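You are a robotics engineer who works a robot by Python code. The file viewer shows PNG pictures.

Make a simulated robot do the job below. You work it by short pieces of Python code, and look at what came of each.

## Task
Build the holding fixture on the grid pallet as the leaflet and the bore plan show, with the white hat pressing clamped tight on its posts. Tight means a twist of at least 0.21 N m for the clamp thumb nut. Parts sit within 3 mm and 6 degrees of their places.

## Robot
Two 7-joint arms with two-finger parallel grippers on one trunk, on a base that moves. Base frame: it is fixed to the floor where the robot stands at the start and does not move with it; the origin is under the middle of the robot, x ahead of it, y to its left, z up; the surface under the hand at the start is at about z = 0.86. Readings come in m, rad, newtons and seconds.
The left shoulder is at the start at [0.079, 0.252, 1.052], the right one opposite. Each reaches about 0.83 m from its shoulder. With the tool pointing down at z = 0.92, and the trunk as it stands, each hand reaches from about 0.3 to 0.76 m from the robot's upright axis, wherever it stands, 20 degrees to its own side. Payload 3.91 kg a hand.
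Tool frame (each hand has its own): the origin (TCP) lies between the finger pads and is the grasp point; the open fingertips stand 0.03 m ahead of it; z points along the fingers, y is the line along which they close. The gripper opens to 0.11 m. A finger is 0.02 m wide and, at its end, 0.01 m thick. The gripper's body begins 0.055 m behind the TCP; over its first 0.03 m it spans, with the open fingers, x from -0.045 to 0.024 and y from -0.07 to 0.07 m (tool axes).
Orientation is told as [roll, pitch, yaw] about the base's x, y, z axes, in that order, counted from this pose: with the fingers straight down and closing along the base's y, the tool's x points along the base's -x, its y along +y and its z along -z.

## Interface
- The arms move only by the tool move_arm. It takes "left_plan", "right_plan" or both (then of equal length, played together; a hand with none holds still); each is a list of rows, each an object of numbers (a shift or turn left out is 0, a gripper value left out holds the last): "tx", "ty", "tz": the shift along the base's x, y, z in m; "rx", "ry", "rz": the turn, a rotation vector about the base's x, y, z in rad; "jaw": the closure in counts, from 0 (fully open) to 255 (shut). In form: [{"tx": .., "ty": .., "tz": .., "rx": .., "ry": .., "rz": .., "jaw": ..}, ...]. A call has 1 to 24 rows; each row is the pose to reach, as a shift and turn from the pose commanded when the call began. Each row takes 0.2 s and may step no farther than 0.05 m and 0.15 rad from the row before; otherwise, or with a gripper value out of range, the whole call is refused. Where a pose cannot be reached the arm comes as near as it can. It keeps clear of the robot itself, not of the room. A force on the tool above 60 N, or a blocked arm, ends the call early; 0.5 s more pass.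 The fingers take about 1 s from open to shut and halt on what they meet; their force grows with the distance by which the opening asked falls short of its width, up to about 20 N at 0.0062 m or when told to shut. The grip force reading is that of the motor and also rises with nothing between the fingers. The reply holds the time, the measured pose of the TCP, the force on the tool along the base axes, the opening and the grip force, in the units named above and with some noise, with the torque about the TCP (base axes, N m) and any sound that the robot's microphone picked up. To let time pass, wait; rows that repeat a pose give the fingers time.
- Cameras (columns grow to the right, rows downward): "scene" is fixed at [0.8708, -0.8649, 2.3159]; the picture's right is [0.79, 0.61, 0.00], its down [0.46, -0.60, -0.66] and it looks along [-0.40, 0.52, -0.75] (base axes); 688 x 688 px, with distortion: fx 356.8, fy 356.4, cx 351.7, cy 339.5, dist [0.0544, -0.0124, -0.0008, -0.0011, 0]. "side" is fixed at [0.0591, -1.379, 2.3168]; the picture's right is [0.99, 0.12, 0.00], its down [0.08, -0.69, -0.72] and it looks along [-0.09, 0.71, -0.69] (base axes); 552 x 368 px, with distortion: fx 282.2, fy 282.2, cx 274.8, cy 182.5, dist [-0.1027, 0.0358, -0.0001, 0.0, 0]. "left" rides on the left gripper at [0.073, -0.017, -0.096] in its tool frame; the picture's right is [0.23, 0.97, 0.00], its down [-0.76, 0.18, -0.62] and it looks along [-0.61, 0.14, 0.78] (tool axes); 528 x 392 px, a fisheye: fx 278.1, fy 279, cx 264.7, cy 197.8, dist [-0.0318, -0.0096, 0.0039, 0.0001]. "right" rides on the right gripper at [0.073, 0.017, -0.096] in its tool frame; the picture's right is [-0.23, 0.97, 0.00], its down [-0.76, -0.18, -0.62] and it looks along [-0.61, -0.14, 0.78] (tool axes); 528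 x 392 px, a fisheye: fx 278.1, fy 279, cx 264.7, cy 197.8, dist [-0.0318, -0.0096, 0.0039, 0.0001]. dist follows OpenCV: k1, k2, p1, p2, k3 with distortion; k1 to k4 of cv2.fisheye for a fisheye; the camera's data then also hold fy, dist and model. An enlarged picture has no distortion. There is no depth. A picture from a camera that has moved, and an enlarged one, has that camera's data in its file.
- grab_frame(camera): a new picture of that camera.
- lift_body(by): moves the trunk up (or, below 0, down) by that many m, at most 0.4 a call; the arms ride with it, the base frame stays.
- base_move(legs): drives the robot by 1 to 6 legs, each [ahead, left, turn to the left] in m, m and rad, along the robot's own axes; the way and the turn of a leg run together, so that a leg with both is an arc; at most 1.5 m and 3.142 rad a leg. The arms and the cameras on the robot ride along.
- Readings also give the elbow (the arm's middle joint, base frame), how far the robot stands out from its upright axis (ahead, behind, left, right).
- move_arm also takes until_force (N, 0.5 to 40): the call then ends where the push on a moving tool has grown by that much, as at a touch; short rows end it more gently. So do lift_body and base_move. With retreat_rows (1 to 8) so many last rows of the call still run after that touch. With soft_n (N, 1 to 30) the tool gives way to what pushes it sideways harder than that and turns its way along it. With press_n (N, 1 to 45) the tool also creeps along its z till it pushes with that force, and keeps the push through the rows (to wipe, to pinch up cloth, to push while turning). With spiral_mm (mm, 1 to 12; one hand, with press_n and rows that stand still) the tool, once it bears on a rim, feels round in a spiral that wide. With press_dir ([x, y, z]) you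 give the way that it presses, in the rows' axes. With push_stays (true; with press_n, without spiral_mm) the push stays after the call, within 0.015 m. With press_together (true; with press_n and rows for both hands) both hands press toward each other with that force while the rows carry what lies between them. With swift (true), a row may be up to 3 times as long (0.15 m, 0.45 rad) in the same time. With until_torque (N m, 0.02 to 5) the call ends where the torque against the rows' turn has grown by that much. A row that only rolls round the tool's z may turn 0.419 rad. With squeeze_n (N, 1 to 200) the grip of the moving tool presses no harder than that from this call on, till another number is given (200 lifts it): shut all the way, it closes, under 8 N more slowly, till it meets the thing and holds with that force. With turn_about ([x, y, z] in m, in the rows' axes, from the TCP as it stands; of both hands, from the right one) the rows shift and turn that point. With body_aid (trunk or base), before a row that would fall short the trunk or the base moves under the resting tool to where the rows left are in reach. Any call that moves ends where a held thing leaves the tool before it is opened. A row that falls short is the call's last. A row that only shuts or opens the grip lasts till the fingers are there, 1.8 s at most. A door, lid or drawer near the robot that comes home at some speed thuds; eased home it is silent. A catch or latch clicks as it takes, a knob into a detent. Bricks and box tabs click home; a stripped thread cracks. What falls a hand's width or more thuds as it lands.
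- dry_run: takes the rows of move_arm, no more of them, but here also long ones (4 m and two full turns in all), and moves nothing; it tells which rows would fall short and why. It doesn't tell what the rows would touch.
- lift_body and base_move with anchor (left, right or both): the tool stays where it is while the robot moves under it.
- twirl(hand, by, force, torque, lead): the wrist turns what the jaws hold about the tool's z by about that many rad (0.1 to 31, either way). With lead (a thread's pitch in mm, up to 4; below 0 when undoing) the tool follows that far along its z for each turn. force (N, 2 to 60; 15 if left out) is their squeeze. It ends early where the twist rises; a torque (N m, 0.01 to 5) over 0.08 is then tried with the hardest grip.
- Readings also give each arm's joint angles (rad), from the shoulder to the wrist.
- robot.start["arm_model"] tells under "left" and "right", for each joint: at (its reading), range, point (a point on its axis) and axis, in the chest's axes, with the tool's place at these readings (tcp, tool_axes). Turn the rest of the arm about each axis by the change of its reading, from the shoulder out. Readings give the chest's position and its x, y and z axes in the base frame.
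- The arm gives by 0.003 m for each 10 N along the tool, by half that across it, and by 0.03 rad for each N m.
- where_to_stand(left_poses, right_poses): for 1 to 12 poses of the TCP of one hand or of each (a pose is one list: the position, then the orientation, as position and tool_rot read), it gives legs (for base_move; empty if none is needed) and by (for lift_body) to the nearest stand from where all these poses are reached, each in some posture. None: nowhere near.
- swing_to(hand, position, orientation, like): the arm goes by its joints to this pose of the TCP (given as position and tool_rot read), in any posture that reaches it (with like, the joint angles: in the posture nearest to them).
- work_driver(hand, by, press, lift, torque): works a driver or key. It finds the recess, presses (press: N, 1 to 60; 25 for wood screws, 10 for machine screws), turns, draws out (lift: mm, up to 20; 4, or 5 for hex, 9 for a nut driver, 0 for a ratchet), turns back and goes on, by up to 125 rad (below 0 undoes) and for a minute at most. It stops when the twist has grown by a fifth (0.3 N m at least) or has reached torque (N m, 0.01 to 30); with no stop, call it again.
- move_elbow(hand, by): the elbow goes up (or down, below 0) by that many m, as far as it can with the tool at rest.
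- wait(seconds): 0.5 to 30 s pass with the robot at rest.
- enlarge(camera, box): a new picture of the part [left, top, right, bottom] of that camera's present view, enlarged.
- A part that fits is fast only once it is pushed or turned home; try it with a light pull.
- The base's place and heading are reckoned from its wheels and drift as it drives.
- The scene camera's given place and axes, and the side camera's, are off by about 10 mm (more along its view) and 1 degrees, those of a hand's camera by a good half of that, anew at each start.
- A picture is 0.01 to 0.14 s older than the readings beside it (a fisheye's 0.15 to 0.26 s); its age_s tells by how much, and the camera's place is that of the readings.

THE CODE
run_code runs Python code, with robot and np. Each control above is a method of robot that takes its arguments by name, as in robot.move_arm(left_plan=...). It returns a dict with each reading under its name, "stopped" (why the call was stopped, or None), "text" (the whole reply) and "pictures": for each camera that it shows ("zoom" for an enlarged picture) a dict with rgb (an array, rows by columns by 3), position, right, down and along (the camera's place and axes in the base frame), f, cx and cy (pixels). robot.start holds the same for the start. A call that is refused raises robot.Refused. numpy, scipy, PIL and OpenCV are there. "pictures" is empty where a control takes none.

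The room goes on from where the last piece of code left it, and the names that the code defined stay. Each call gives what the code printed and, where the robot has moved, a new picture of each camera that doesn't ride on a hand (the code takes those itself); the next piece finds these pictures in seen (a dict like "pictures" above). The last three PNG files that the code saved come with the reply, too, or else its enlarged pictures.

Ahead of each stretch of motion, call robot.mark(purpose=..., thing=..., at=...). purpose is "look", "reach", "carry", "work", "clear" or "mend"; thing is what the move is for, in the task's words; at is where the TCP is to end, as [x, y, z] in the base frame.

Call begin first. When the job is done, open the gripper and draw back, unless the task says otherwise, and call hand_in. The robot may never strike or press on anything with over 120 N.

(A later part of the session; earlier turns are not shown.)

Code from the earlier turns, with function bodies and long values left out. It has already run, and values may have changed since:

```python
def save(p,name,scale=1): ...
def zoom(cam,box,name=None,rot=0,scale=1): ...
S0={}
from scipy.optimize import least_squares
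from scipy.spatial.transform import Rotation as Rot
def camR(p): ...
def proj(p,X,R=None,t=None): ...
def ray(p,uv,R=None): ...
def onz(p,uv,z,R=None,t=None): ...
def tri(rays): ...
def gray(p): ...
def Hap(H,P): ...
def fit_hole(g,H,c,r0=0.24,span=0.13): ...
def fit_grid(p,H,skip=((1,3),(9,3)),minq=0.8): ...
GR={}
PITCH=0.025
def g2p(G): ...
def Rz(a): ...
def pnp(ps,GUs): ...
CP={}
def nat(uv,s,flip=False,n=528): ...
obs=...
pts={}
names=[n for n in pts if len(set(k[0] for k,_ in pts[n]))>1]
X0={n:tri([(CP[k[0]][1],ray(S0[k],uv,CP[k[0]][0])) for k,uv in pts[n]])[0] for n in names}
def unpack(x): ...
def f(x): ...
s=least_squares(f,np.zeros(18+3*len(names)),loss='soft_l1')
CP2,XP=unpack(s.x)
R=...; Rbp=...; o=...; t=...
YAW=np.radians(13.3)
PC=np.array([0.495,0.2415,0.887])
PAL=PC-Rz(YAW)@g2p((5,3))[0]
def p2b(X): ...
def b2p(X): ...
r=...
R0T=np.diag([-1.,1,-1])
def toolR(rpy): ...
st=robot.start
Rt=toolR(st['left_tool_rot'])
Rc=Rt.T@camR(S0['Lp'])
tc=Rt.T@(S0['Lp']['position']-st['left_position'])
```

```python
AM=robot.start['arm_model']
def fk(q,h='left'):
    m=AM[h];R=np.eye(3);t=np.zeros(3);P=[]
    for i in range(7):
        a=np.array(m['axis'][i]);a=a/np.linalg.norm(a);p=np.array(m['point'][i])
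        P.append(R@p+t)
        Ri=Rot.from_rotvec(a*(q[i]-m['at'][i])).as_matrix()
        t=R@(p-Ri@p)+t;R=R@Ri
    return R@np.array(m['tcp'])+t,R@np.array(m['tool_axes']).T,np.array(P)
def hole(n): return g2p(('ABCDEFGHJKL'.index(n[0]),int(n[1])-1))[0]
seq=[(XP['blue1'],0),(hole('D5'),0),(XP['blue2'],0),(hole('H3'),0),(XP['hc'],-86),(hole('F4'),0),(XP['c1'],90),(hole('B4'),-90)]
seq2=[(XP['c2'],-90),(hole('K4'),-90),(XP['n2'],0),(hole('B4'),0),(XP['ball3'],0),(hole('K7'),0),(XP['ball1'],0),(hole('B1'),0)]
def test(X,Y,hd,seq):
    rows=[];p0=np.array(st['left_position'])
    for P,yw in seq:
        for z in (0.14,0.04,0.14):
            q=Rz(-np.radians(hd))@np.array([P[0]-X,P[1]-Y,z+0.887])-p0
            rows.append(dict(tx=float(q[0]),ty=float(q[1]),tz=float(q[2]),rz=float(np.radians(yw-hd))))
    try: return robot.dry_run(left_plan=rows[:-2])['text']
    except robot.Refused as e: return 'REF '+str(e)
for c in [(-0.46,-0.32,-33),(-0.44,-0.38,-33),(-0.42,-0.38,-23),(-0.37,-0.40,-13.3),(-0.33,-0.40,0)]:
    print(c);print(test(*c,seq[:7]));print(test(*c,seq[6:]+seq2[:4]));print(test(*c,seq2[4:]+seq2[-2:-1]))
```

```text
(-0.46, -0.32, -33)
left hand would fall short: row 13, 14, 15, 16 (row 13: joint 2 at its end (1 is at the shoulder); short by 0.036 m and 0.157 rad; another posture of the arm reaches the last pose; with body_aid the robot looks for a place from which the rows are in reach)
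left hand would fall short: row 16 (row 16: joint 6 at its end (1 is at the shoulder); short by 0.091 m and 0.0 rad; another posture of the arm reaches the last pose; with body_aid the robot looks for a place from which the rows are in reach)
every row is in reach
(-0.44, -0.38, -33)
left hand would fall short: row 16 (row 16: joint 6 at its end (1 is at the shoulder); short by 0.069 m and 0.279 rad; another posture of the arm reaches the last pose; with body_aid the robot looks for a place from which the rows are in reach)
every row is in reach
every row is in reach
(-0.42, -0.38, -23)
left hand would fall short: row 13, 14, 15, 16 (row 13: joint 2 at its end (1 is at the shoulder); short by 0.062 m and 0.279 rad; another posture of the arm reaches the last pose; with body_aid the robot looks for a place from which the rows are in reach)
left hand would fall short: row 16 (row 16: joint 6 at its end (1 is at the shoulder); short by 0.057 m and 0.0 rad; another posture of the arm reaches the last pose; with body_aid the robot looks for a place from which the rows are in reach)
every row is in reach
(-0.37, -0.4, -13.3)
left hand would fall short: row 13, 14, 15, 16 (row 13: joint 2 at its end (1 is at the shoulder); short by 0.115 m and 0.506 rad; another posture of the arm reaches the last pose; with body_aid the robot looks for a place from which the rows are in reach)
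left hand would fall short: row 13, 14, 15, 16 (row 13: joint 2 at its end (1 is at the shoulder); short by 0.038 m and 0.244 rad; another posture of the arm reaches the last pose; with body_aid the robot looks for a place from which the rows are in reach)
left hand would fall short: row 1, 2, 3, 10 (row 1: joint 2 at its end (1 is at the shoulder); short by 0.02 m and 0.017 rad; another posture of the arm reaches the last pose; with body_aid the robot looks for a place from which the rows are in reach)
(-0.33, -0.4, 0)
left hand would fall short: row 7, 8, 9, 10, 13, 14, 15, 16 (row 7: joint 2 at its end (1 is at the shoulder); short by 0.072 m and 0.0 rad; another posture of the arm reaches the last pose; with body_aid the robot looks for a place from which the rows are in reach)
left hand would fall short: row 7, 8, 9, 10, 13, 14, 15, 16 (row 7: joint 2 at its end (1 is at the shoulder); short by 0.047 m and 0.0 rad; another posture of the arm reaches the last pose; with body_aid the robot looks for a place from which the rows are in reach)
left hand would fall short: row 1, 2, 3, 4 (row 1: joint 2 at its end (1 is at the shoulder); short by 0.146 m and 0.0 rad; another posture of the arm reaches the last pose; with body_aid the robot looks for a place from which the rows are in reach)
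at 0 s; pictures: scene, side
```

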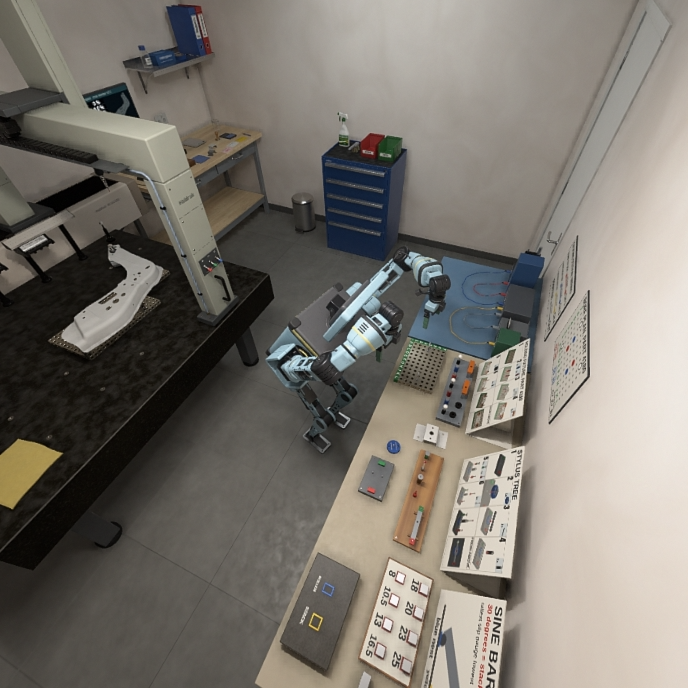

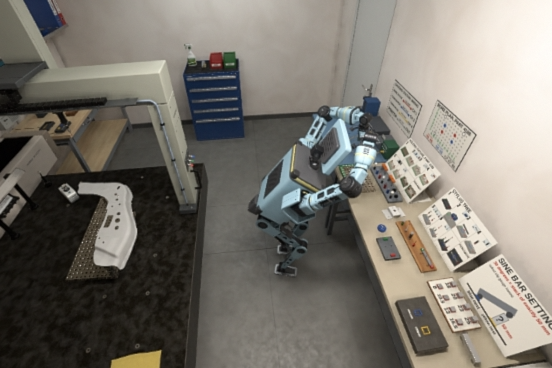

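```python
RNG=np.array(AM['left']['range']);CH=np.array(st['chest position'])-[-0.0024,-0.0006,0];CR=np.array(st['chest axes']).T
print(CH+CR@fk(AM['left']['at'])[0])
def ik(P,Rt,q0,h='left',w=0.01,qref=None):
    Pc=CR.T@(P-CH);Rc=CR.T@Rt
    def f(q):
        p,R,_=fk(q,h); m=np.minimum(q-RNG[:,0],RNG[:,1]-q)
        return np.r_[(p-Pc)*10,Rot.from_matrix(R@Rc.T).as_rotvec()*3,w*np.exp(-m*5)*3,0.002*(q-(q0 if qref is None else qref))]
    s=least_squares(f,np.clip(q0,RNG[:,0]+1e-3,RNG[:,1]-1e-3),bounds=(RNG[:,0],RNG[:,1]),max_nfev=60)
    q=s.x;return q,np.linalg.norm(s.fun[:3])/10,np.minimum(q-RNG[:,0],RNG[:,1]-q).min(),CH+CR@fk(q,h)[2][3]
for c in [(-0.42,-0.38,-23),(-0.38,-0.40,-13.3)]:
    X,Y,hd=c;print(c, 'right hand at',Rz(np.radians(hd))@np.array(st['right_position'])+[X,Y,-0.887]);q=np.array([2.6,0.6,-2.0,1.3,2.3,-1.7,0.6])
    for P,yw in seq+seq2:
        z=0.14
        T=Rz(-np.radians(hd))@np.array([P[0]-X,P[1]-Y,z+0.887])
        q,e,m,el=ik(T,toolR([0,0,np.radians(yw-hd)]),q)
        print((P[:2]*1000).round(),yw,q.round(2),round(e,4),round(m,2),el.round(2))
```

```text
[0.4628 0.312  1.157 ]
(-0.42, -0.38, -23) right hand at [-0.0356 -0.577   0.3434]
[235. -91.] 0 [ 2.73  1.23 -1.84  1.46  1.73 -1.87  0.63] 0.0 0.14 [0.2  0.56 1.12]
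[100. -75.] 0 [ 2.94  1.56 -1.85  2.    1.81 -2.01  0.9 ] 0.0095 0.0 [0.11 0.59 1.07]
[ 235. -299.] 0 [ 2.64  0.81 -1.84  1.43  1.89 -1.71  0.99] 0.0 0.29 [0.3  0.48 1.16]
[  50. -175.] 0 [ 2.71  1.4  -1.59  2.22  1.99 -1.93  1.3 ] 0.0001 0.08 [0.15 0.58 1.1 ]
[ 213. -474.] -86 [ 2.59  0.36 -1.85  1.14  1.99 -1.64 -0.36] 0.0 0.36 [0.37 0.35 1.18]
[  75. -125.] 0 [ 2.7   1.5  -1.59  2.12  1.91 -2.    1.1 ] 0.0001 0.01 [0.13 0.58 1.08]
[297. -80.] 90 [ 2.7   1.06 -1.93  1.1   1.75 -1.8   1.98] 0.0 0.2 [0.24 0.53 1.14]
[ 75. -25.] -90 [ 1.19  2.11 -0.45  2.02  2.06 -1.58 -1.  ] 0.0 0.42 [0.01 0.55 1.2 ]
[ 297. -210.] -90 [-0.41  2.31  1.05  1.15  1.95 -1.67 -0.93] 0.0 0.25 [0.29 0.48 1.18]
[  75. -225.] -90 [ 0.25  2.08  0.64  2.12  2.12 -1.53 -0.39] 0.0 0.39 [0.16 0.54 1.21]
[ 276. -351.] 0 [-0.63  2.53  1.43  1.11  1.81 -1.76  0.91] 0.0001 0.03 [0.35 0.42 1.15]
[ 75. -25.] 0 [-1.15  1.39  2.24  2.02  1.84 -2.01  0.74] 0.002 0.0 [0.05 0.59 1.08]
[ 235. -351.] 0 [-0.57  2.45  1.38  1.35  1.87 -1.72  1.05] 0.0 0.11 [0.33 0.44 1.16]
[ 150. -225.] 0 [ 0.02  2.13  0.77  1.85  2.06 -1.56  1.03] 0.0 0.44 [0.2  0.52 1.21]
[235. -39.] 0 [ 0.25  2.09  0.26  1.4   2.08 -1.56  0.38] 0.0 0.45 [0.16 0.54 1.21]
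[  0. -25.] 0 [ 1.51  2.22 -0.64  2.24  2.1  -1.64  0.61] 0.0 0.28 [-0.06  0.53  1.18]
(-0.38, -0.4, -13.3) right hand at [ 0.0321 -0.5295  0.3434]
[235. -91.] 0 [ 2.69  1.07 -1.85  1.48  1.81 -1.8   0.63] 0.0 0.21 [0.24 0.53 1.14]
[100. -75.] 0 [ 2.73  1.41 -1.68  2.01  1.87 -1.95  0.89] 0.0001 0.06 [0.15 0.58 1.1 ]
[ 235. -299.] 0 [ 2.61  0.65 -1.81  1.43  1.93 -1.68  1.  ] 0.0 0.33 [0.34 0.43 1.17]
[  50. -175.] 0 [ 2.69  1.24 -1.59  2.23  2.02 -1.84  1.28] 0.0 0.17 [0.2  0.56 1.12]
[ 213. -474.] -86 [ 2.58  0.19 -1.79  1.14  2.01 -1.63 -0.36] 0.0 0.37 [0.38 0.29 1.19]
[  75. -125.] 0 [ 2.71  1.34 -1.64  2.14  1.95 -1.9   1.09] 0.0 0.11 [0.17 0.57 1.11]
[297. -80.] 90 [ 2.66  0.9  -1.94  1.13  1.84 -1.75  2.  ] 0.0 0.26 [0.28 0.5  1.16]
[ 75. -25.] -90 [ 2.97  1.55 -1.88  2.04  1.84 -2.01 -0.79] 0.0069 0.0 [0.11 0.59 1.07]
[ 297. -210.] -90 [ 2.62  0.69 -1.91  1.17  1.92 -1.69 -0.9 ] 0.0 0.32 [0.33 0.44 1.17]
[  75. -225.] -90 [ 2.66  1.06 -1.62  2.13  2.   -1.77 -0.23] 0.0 0.24 [0.24 0.53 1.14]
[ 276. -351.] 0 [ 2.59  0.42 -1.88  1.12  1.99 -1.65  0.89] 0.0 0.36 [0.37 0.36 1.18]
[ 75. -25.] 0 [ 2.97  1.55 -1.88  2.04  1.84 -2.01  0.78] 0.007 0.0 [0.11 0.59 1.07]
[ 235. -351.] 0 [ 2.6   0.51 -1.81  1.35  1.96 -1.66  1.04] 0.0 0.35 [0.36 0.39 1.18]
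[ 150. -225.] 0 [ 2.65  0.97 -1.72  1.86  1.93 -1.75  1.14] 0.0 0.26 [0.27 0.51 1.15]
[235. -39.] 0 [ 2.71  1.14 -1.86  1.43  1.77 -1.83  0.51] 0.0 0.18 [0.22 0.54 1.13]
[  0. -25.] 0 [ 1.31  2.13 -0.42  2.26  2.13 -1.59  0.61] 0.0 0.26 [-0.01  0.54  1.19]
at 0 s; pictures: none, as the robot has not moved
```

```python
def test2(X,Y,hd,seq,zt=0.125,h='left'):
    rows=[];p0=np.array(st[h+'_position']);sg=1 if h=='left' else -1
    for P,yw in seq:
        for z in (zt,0.04,zt):
            q=Rz(-np.radians(hd))@np.array([P[0]-X,P[1]-Y,z+0.887])*[1,sg,1]-p0
            rows.append(dict(tx=float(q[0]),ty=float(q[1]),tz=float(q[2]),rz=float(sg*np.radians(yw-hd))))
    try: return robot.dry_run(**{h+'_plan':rows})['text'][:130]
    except robot.Refused as e: return 'REF '+str(e)
sA=[(XP['blue1'],0),(hole('D5'),0),(XP['red1'],0),(hole('D3'),0),(XP['red2'],0),(hole('H5'),0),(XP['blue2'],0),(hole('H3'),0)]
sB=[(hole('H3'),0),(XP['hc'],94),(hole('F4'),0),(XP['c1'],90),(hole('B4'),-90),(XP['c2'],-90),(hole('K4'),-90)]
sC=[(hole('K4'),-90),(XP['n2'],0),(hole('K4'),0),(XP['n1'],0),(hole('B4'),0)]
sD=[(XP['ball1'],0),(hole('B1'),0),(XP['ball2'],0),(hole('C7'),0),(XP['ball3'],0),(hole('K7'),0)]
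for c in [(-0.44,-0.38,-33),(-0.44,-0.43,-33),(-0.46,-0.40,-40),(-0.47,-0.37,-45),(-0.42,-0.47,-25)]:
    print(c)
    for s_ in (sA,sB,sC,sD): print('   ',test2(*c,s_))
for c in [(-0.33,-0.40,0),(-0.38,-0.40,-13.3)]:
    print('mirror',c)
    for s_ in (sA,sB,sC,sD): print('   ',test2(*c,s_,h='right'))
```

```text
(-0.44, -0.38, -33)
    every row is in reach
    left hand would fall short: row 7, 10 (row 7: joint 6 at its end (1 is at the shoulder); short by 0.065 m and 0.297 rad; another p
    every row is in reach
    every row is in reach
(-0.44, -0.43, -33)
    every row is in reach
    every row is in reach
    every row is in reach
    every row is in reach
(-0.46, -0.4, -40)
    every row is in reach
    every row is in reach
    every row is in reach
    every row is in reach
(-0.47, -0.37, -45)
    every row is in reach
    left hand would fall short: row 16 (row 16: joint 6 at its end (1 is at the shoulder); short by 0.054 m and 0.0 rad; another postu
    every row is in reach
    every row is in reach
(-0.42, -0.47, -25)
    every row is in reach
    every row is in reach
    every row is in reach
    every row is in reach
mirror (-0.33, -0.4, 0)
    every row is in reach
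    right hand would fall short: row 13, 14, 15, 16, 17, 18, 19, 20, 21 (row 13: joint 6, 7 at its end (1 is at the shoulder); short b
    right hand would fall short: row 1, 2, 3, 4 (row 1: joint 6, 7 at its end (1 is at the shoulder); short by 0.032 m and 0.192 rad; 
    every row is in reach
mirror (-0.38, -0.4, -13.3)
    every row is in reach
    right hand would fall short: row 13, 14, 15, 16, 17, 18, 19, 20, 21 (row 13: joint 7 at its end (1 is at the shoulder); short by 0
    right hand would fall short: row 1, 2, 3, 4 (row 1: joint 6, 7 at its end (1 is at the shoulder); short by 0.044 m and 0.192 rad; 
    every row is in reach
at 0 s; pictures: scene, side
```

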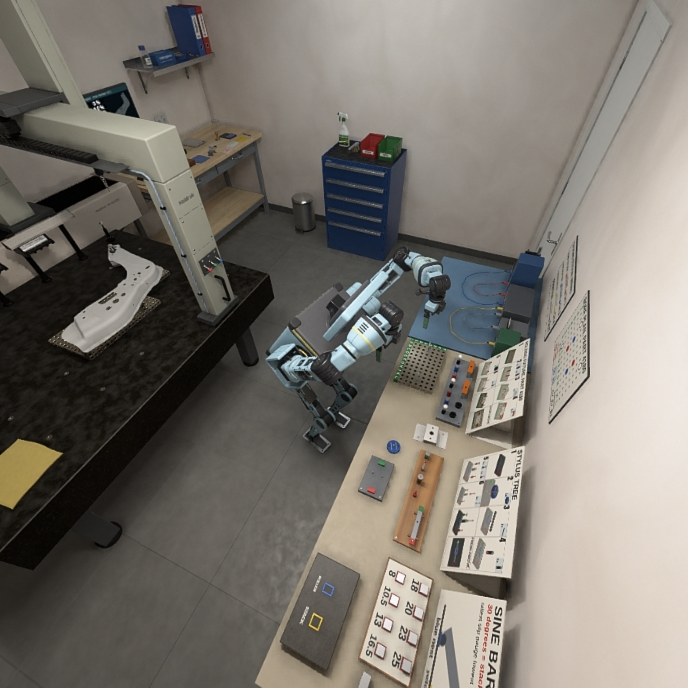

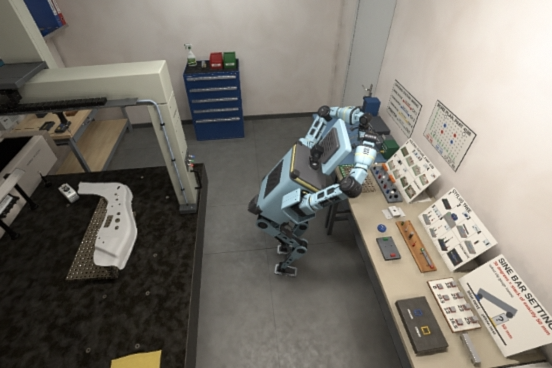

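```python
S0['Ls']=zoom('left',[105,70,165,130],'z1.png',0,2)
S0['Rs']=zoom('right',[452,45,500,93],'z2.png',0,2)
a=zoom('side',[385,135,430,180],'z3.png',45,2.5)
for s_ in (sA,sB,sC,sD): print('   ',test2(-0.43,-0.45,-30,s_))
```

```text
every row is in reach
    left hand would fall short: row 7, 10 (row 7: joint 6 at its end (1 is at the shoulder); short by 0.102 m and 0.454 rad; another p
    every row is in reach
    every row is in reach
at 0 s; pictures: scene, side, z1.png, z2.png, z3.png
```

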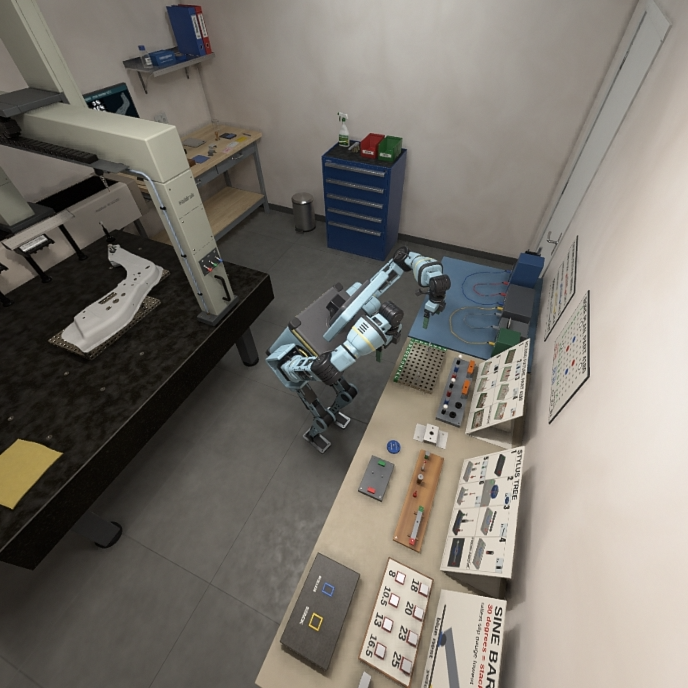

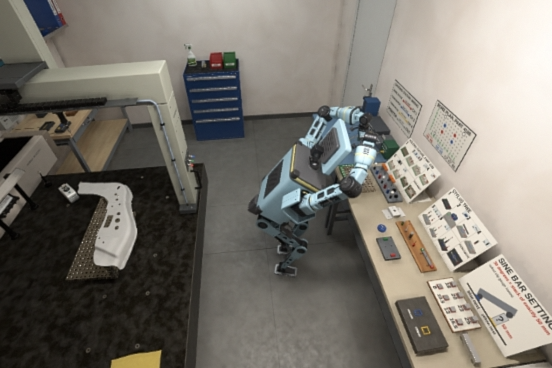

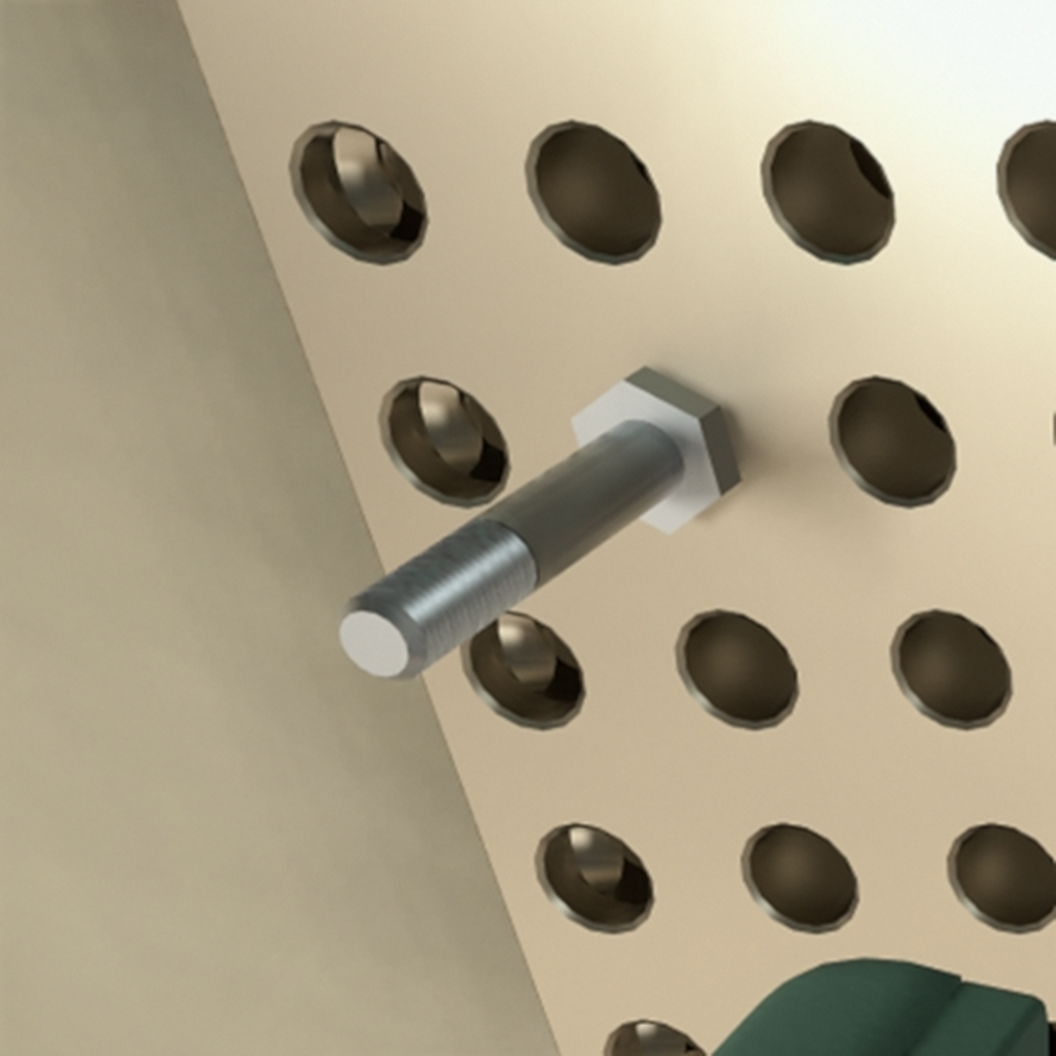

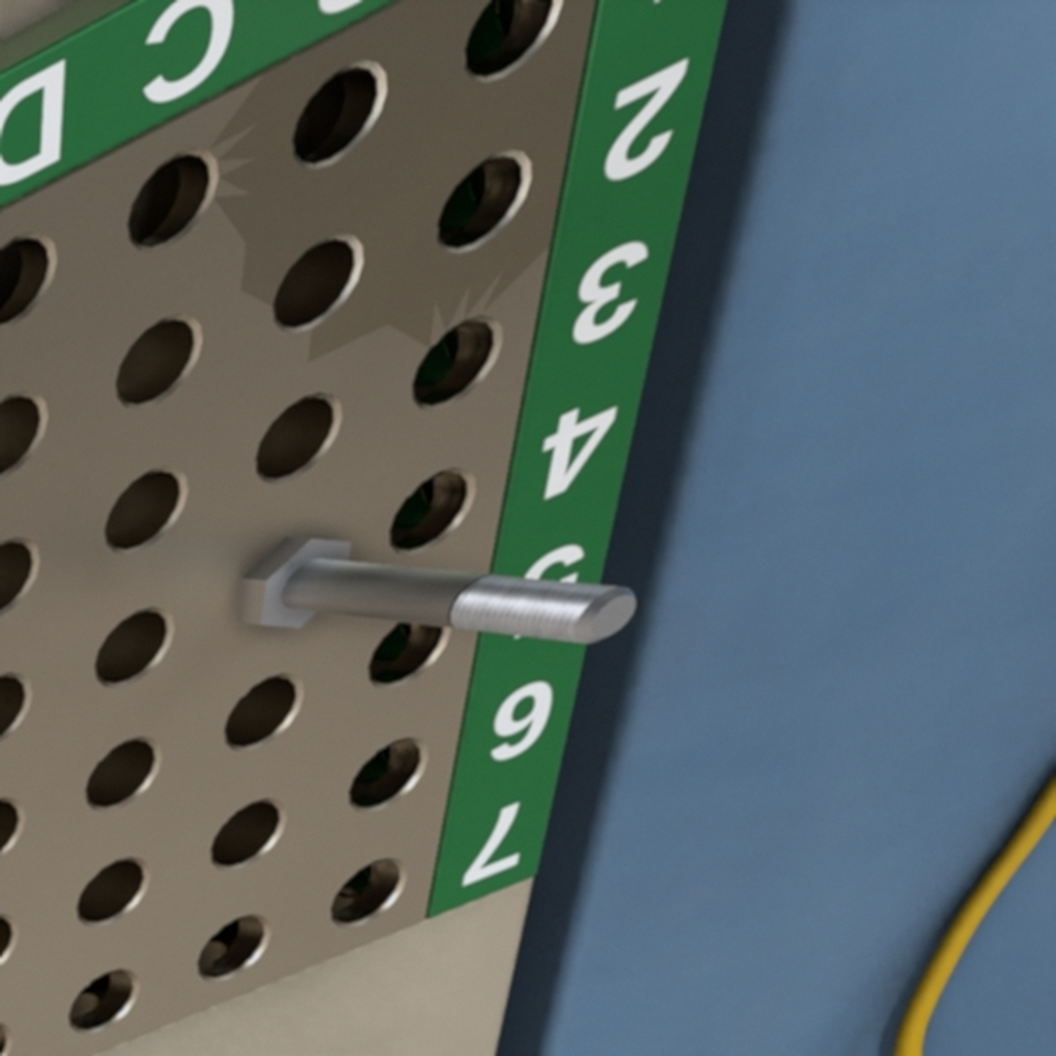

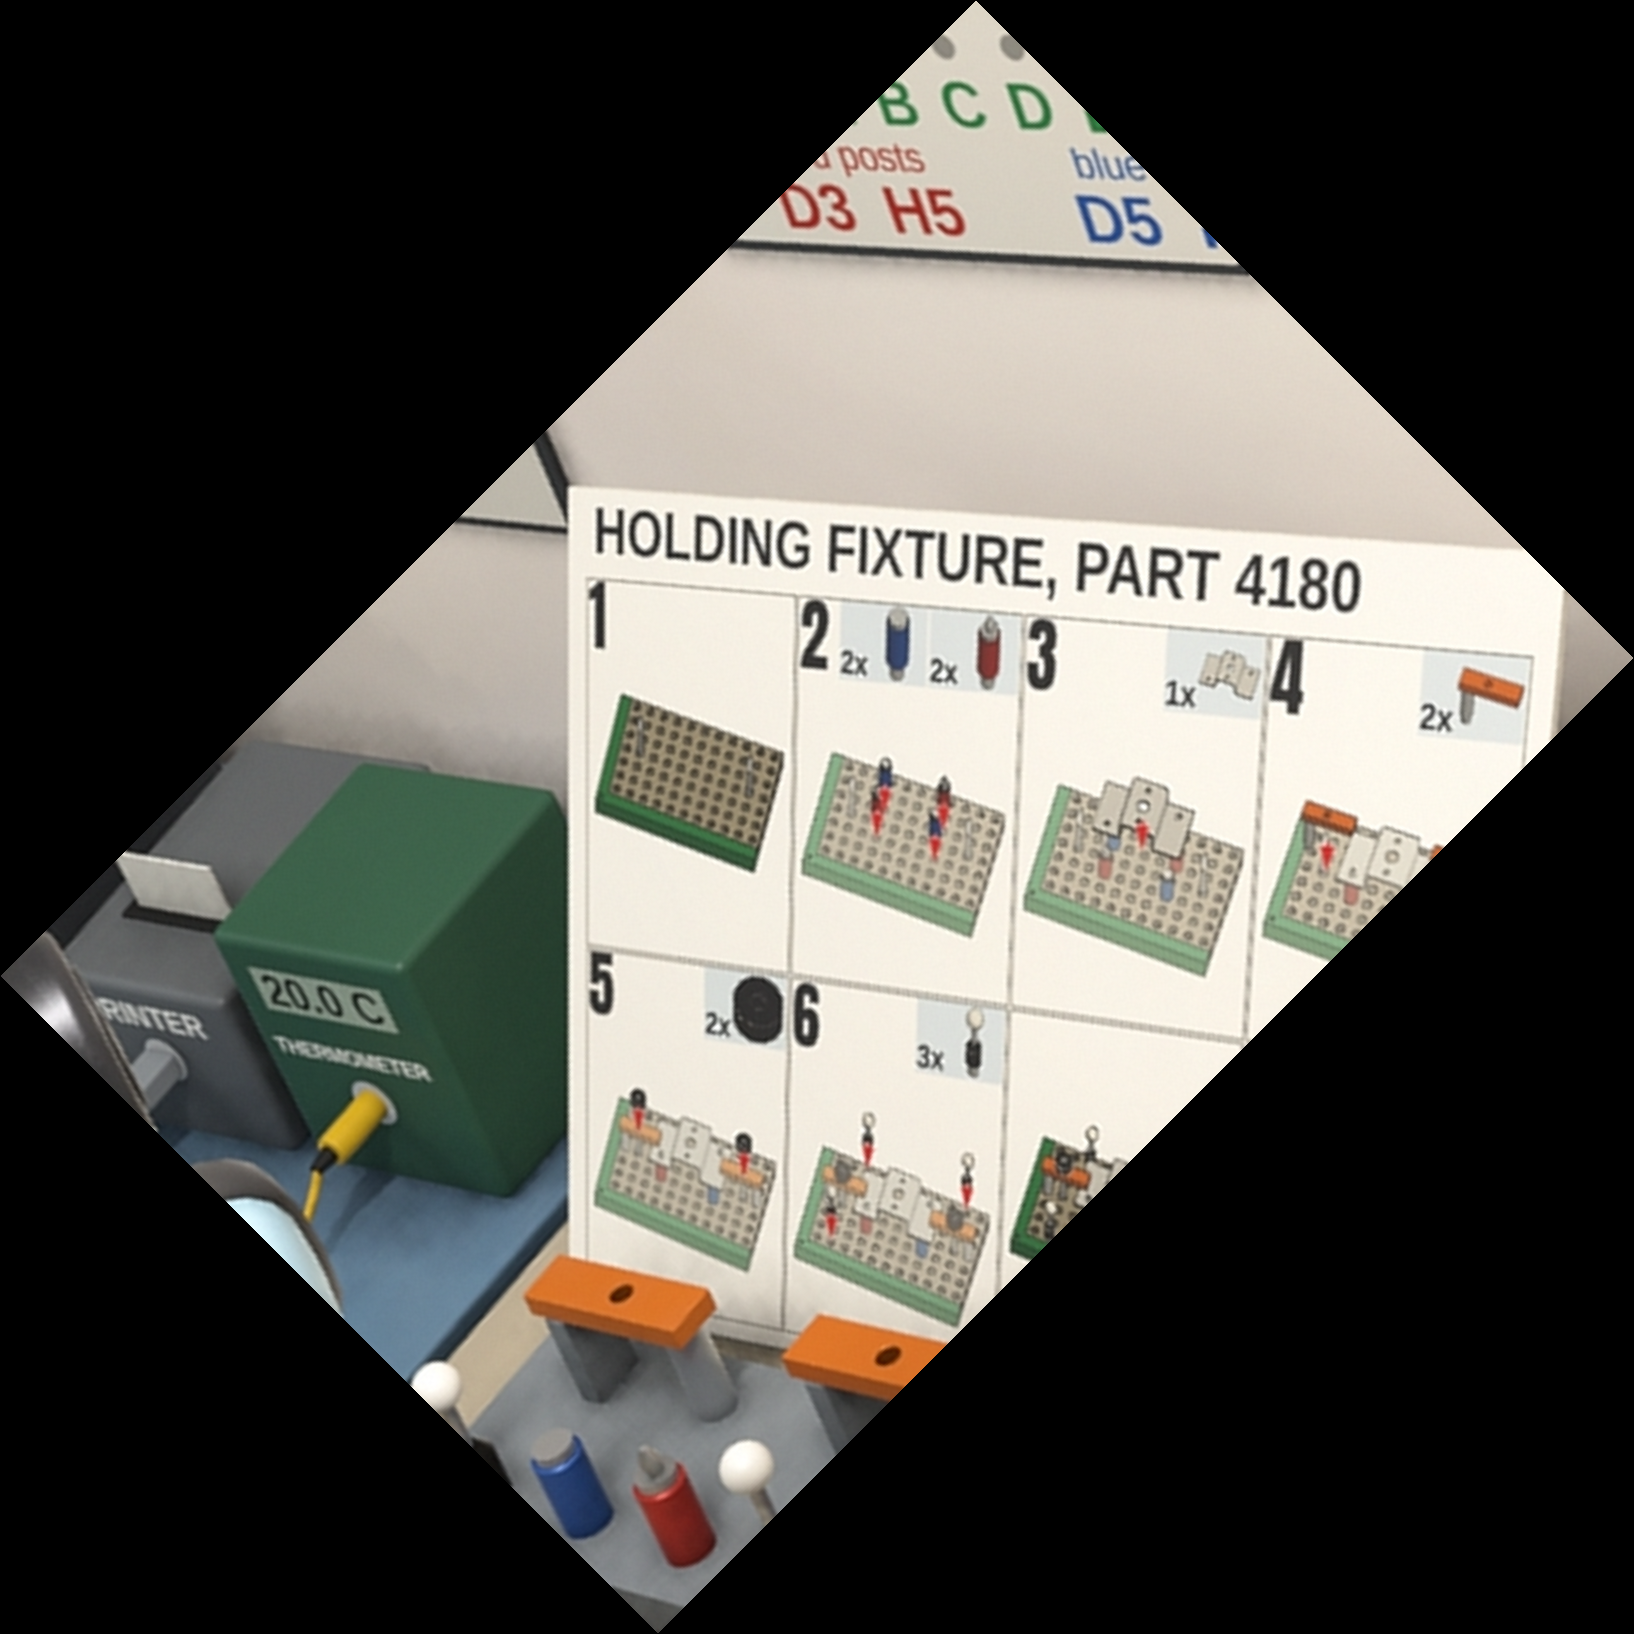

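```python
c=(-0.44,-0.43,-35)
print(test2(*c,sB),test2(*c,sB,zt=0.11))
tgt=p2b([c[0],c[1],0]);th=np.radians(c[2])+YAW-0.002
d=Rz(-th/2)@np.array([tgt[0]+0.0024,tgt[1],0])
at=Rz(th)@np.array(st['left_position'])+[tgt[0],tgt[1],0]
robot.mark(purpose='reach',thing='blue post',at=[float(v) for v in at])
r=robot.base_move(legs=[[float(d[0]),float(d[1]),float(th)]])
print(tgt,th);print(r['text']);LAST=r
p=robot.grab_frame(camera='left')['pictures']['left'];save(p,'l.png',2)
```

```text
left hand would fall short: row 16 (row 16: joint 6 at its end (1 is at the shoulder); short by 0.095 m and 0.0 rad; another postu every row is in reach
[ 0.064  -0.1738  0.887 ] -0.3807364476827695
time: 2.1
left_position: [0.6079, -0.0502, 1.1569]
left_tool_rot: [-0.001, -0.002, -0.378]
left_wrist_force: [-0.5, -0.3, -0.5]
left_ft_torque: [-0.04, -0.01, -0.01]
left_finger_gap: 0.1098
left_gripper_force: 0.0
left_joint angles: [0.131, 2.372, 0.864, 1.613, 2.3, -1.744, 0.625]
left_elbow: [0.4285, 0.189, 1.2749]
right_position: [0.4528, -0.3573, 1.2301]
right_tool_rot: [-0.001, -0.001, -0.378]
right_wrist_force: [0.8, 0.5, -0.6]
right_ft_torque: [0.01, 0.01, 0.01]
right_finger_gap: 0.11
right_gripper_force: 0.0
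right_joint angles: [2.855, 0.178, -1.412, 1.248, -0.941, 2.009, -1.871]
right_elbow: [0.2634, -0.5533, 1.2697]
trunk travel left (down, up): [-0.314, 0.2]
robot x, y, heading: [0.0651, -0.1738, -0.38]
stands out: [0.512, 0.314, 0.549, 0.352]
chest position: [0.1217, -0.1928, 1.0638]
chest axes: [[0.7806, -0.3111, -0.5421], [0.3697, 0.9291, -0.0009], [0.504, -0.1997, 0.8403]]
at 2 s; pictures: scene, side, l.png
```

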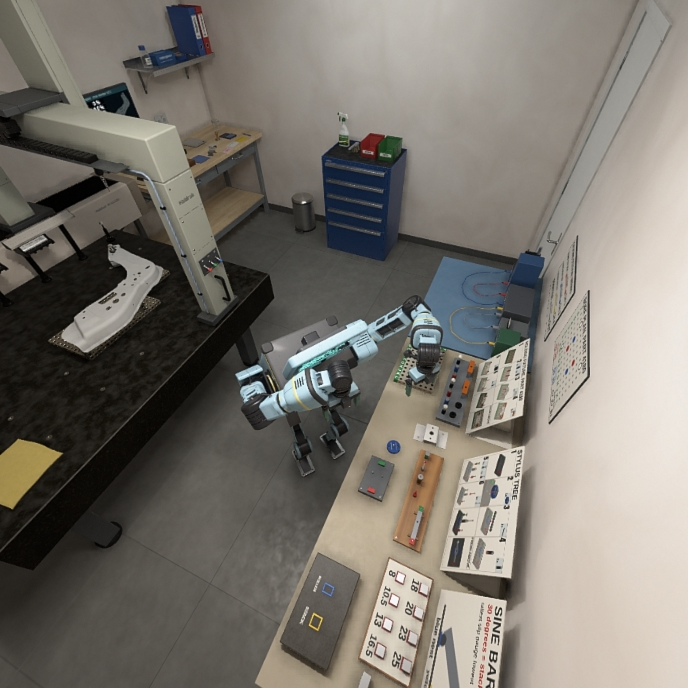

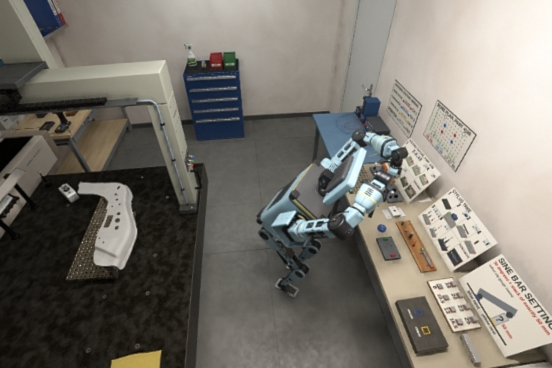

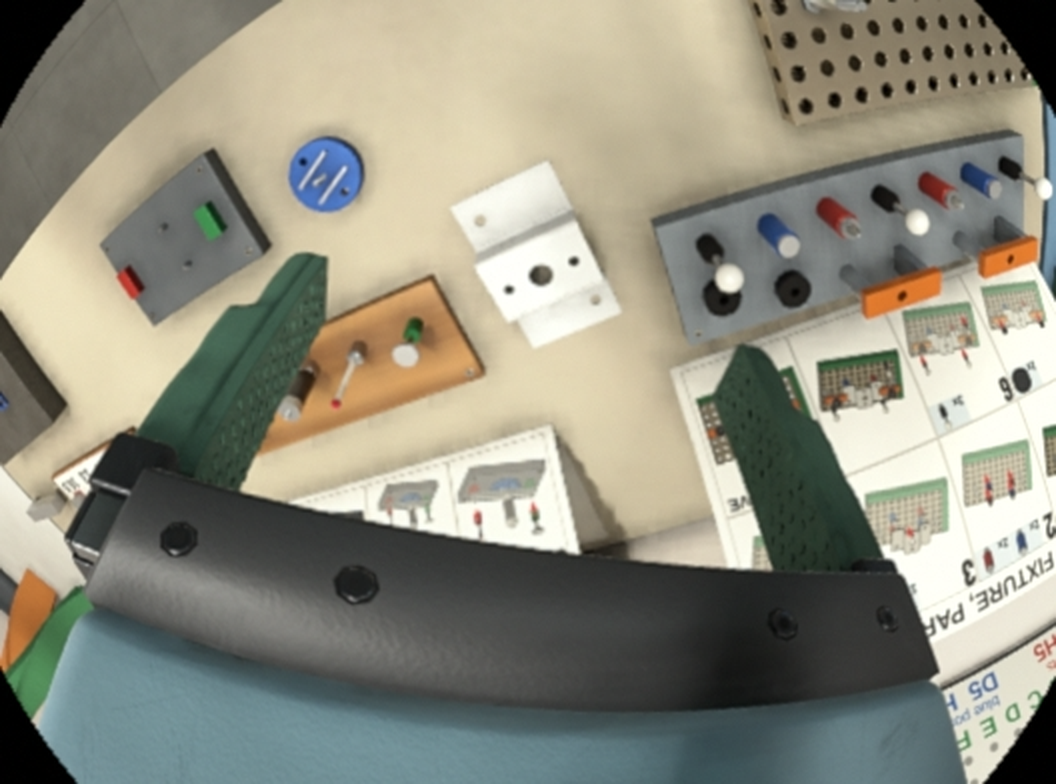

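```python
S0['Mp']=zoom('left',[375,0,465,70])
S0['Mh']=zoom('left',[218,78,318,178],'z1.png',0,2)
S0['Mt']=zoom('left',[322,85,442,180],'z2.png',0,2)
S0['Mn']=zoom('left',[345,105,415,175],'z3.png',0,2)
def cam_pal(p): return Rz(-YAW)@camR(p), b2p(p['position'])
def Hfrom(p,R,t):
    G=np.array([(i,j) for i in range(11) for j in range(7)],float)
    K=np.array([[p['f'],0,p['cx']],[0,p['f'],p['cy']],[0,0,1]])
    return K@R.T@np.c_[[0,-PITCH,0],[PITCH,0,0],-t]
G,U,H,rr,e=fit_grid(S0['Mp'],Hfrom(S0['Mp'],*cam_pal(S0['Mp'])));print(len(G),rr,e);GR['Mp']=(G,U,H)
R,t,e=pnp([S0['Mp']],[(G,U)]);CP2['M']=(R,t)
Rbp=camR(S0['Mp'])@R.T; o=S0['Mp']['position']-Rbp@t
print(e,'centre',o+Rbp@g2p((5,3))[0],np.degrees(Rot.from_matrix(Rbp).as_euler('xyz')))
Rt=toolR(LAST['left_tool_rot']);print(Rt.T@(S0['Mp']['position']-LAST['left_position']),(Rt.T@camR(S0['Mp'])).T)
for k in ['Mp','Mh','Mt','Mn']: print(S0[k]['position'],S0[k]['along'])
```

```text
Traceback (most recent call last):
  File "code15", line 11, in <module>
    G,U,H,rr,e=fit_grid(S0['Mp'],Hfrom(S0['Mp'],*cam_pal(S0['Mp'])));print(len(G),rr,e);GR['Mp']=(G,U,H)
               ~~~~~~~~^^^^^^^^^^^^^^^^^^^^^^^^^^^^^^^^^^^^^^^^^^^^^
  File "code5", line 54, in fit_grid
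    H,_=cv2.findHomography(G,U,0)
        ~~~~~~~~~~~~~~~~~~^^^^^^^
cv2.error: OpenCV(4.12.0) /io/opencv/modules/calib3d/src/fundam.cpp:383: error: (-5:Bad argument) The input arrays should be 2D or 3D point sets in function 'findHomography'
at 2 s; pictures: z1.png, z2.png, z3.png
```

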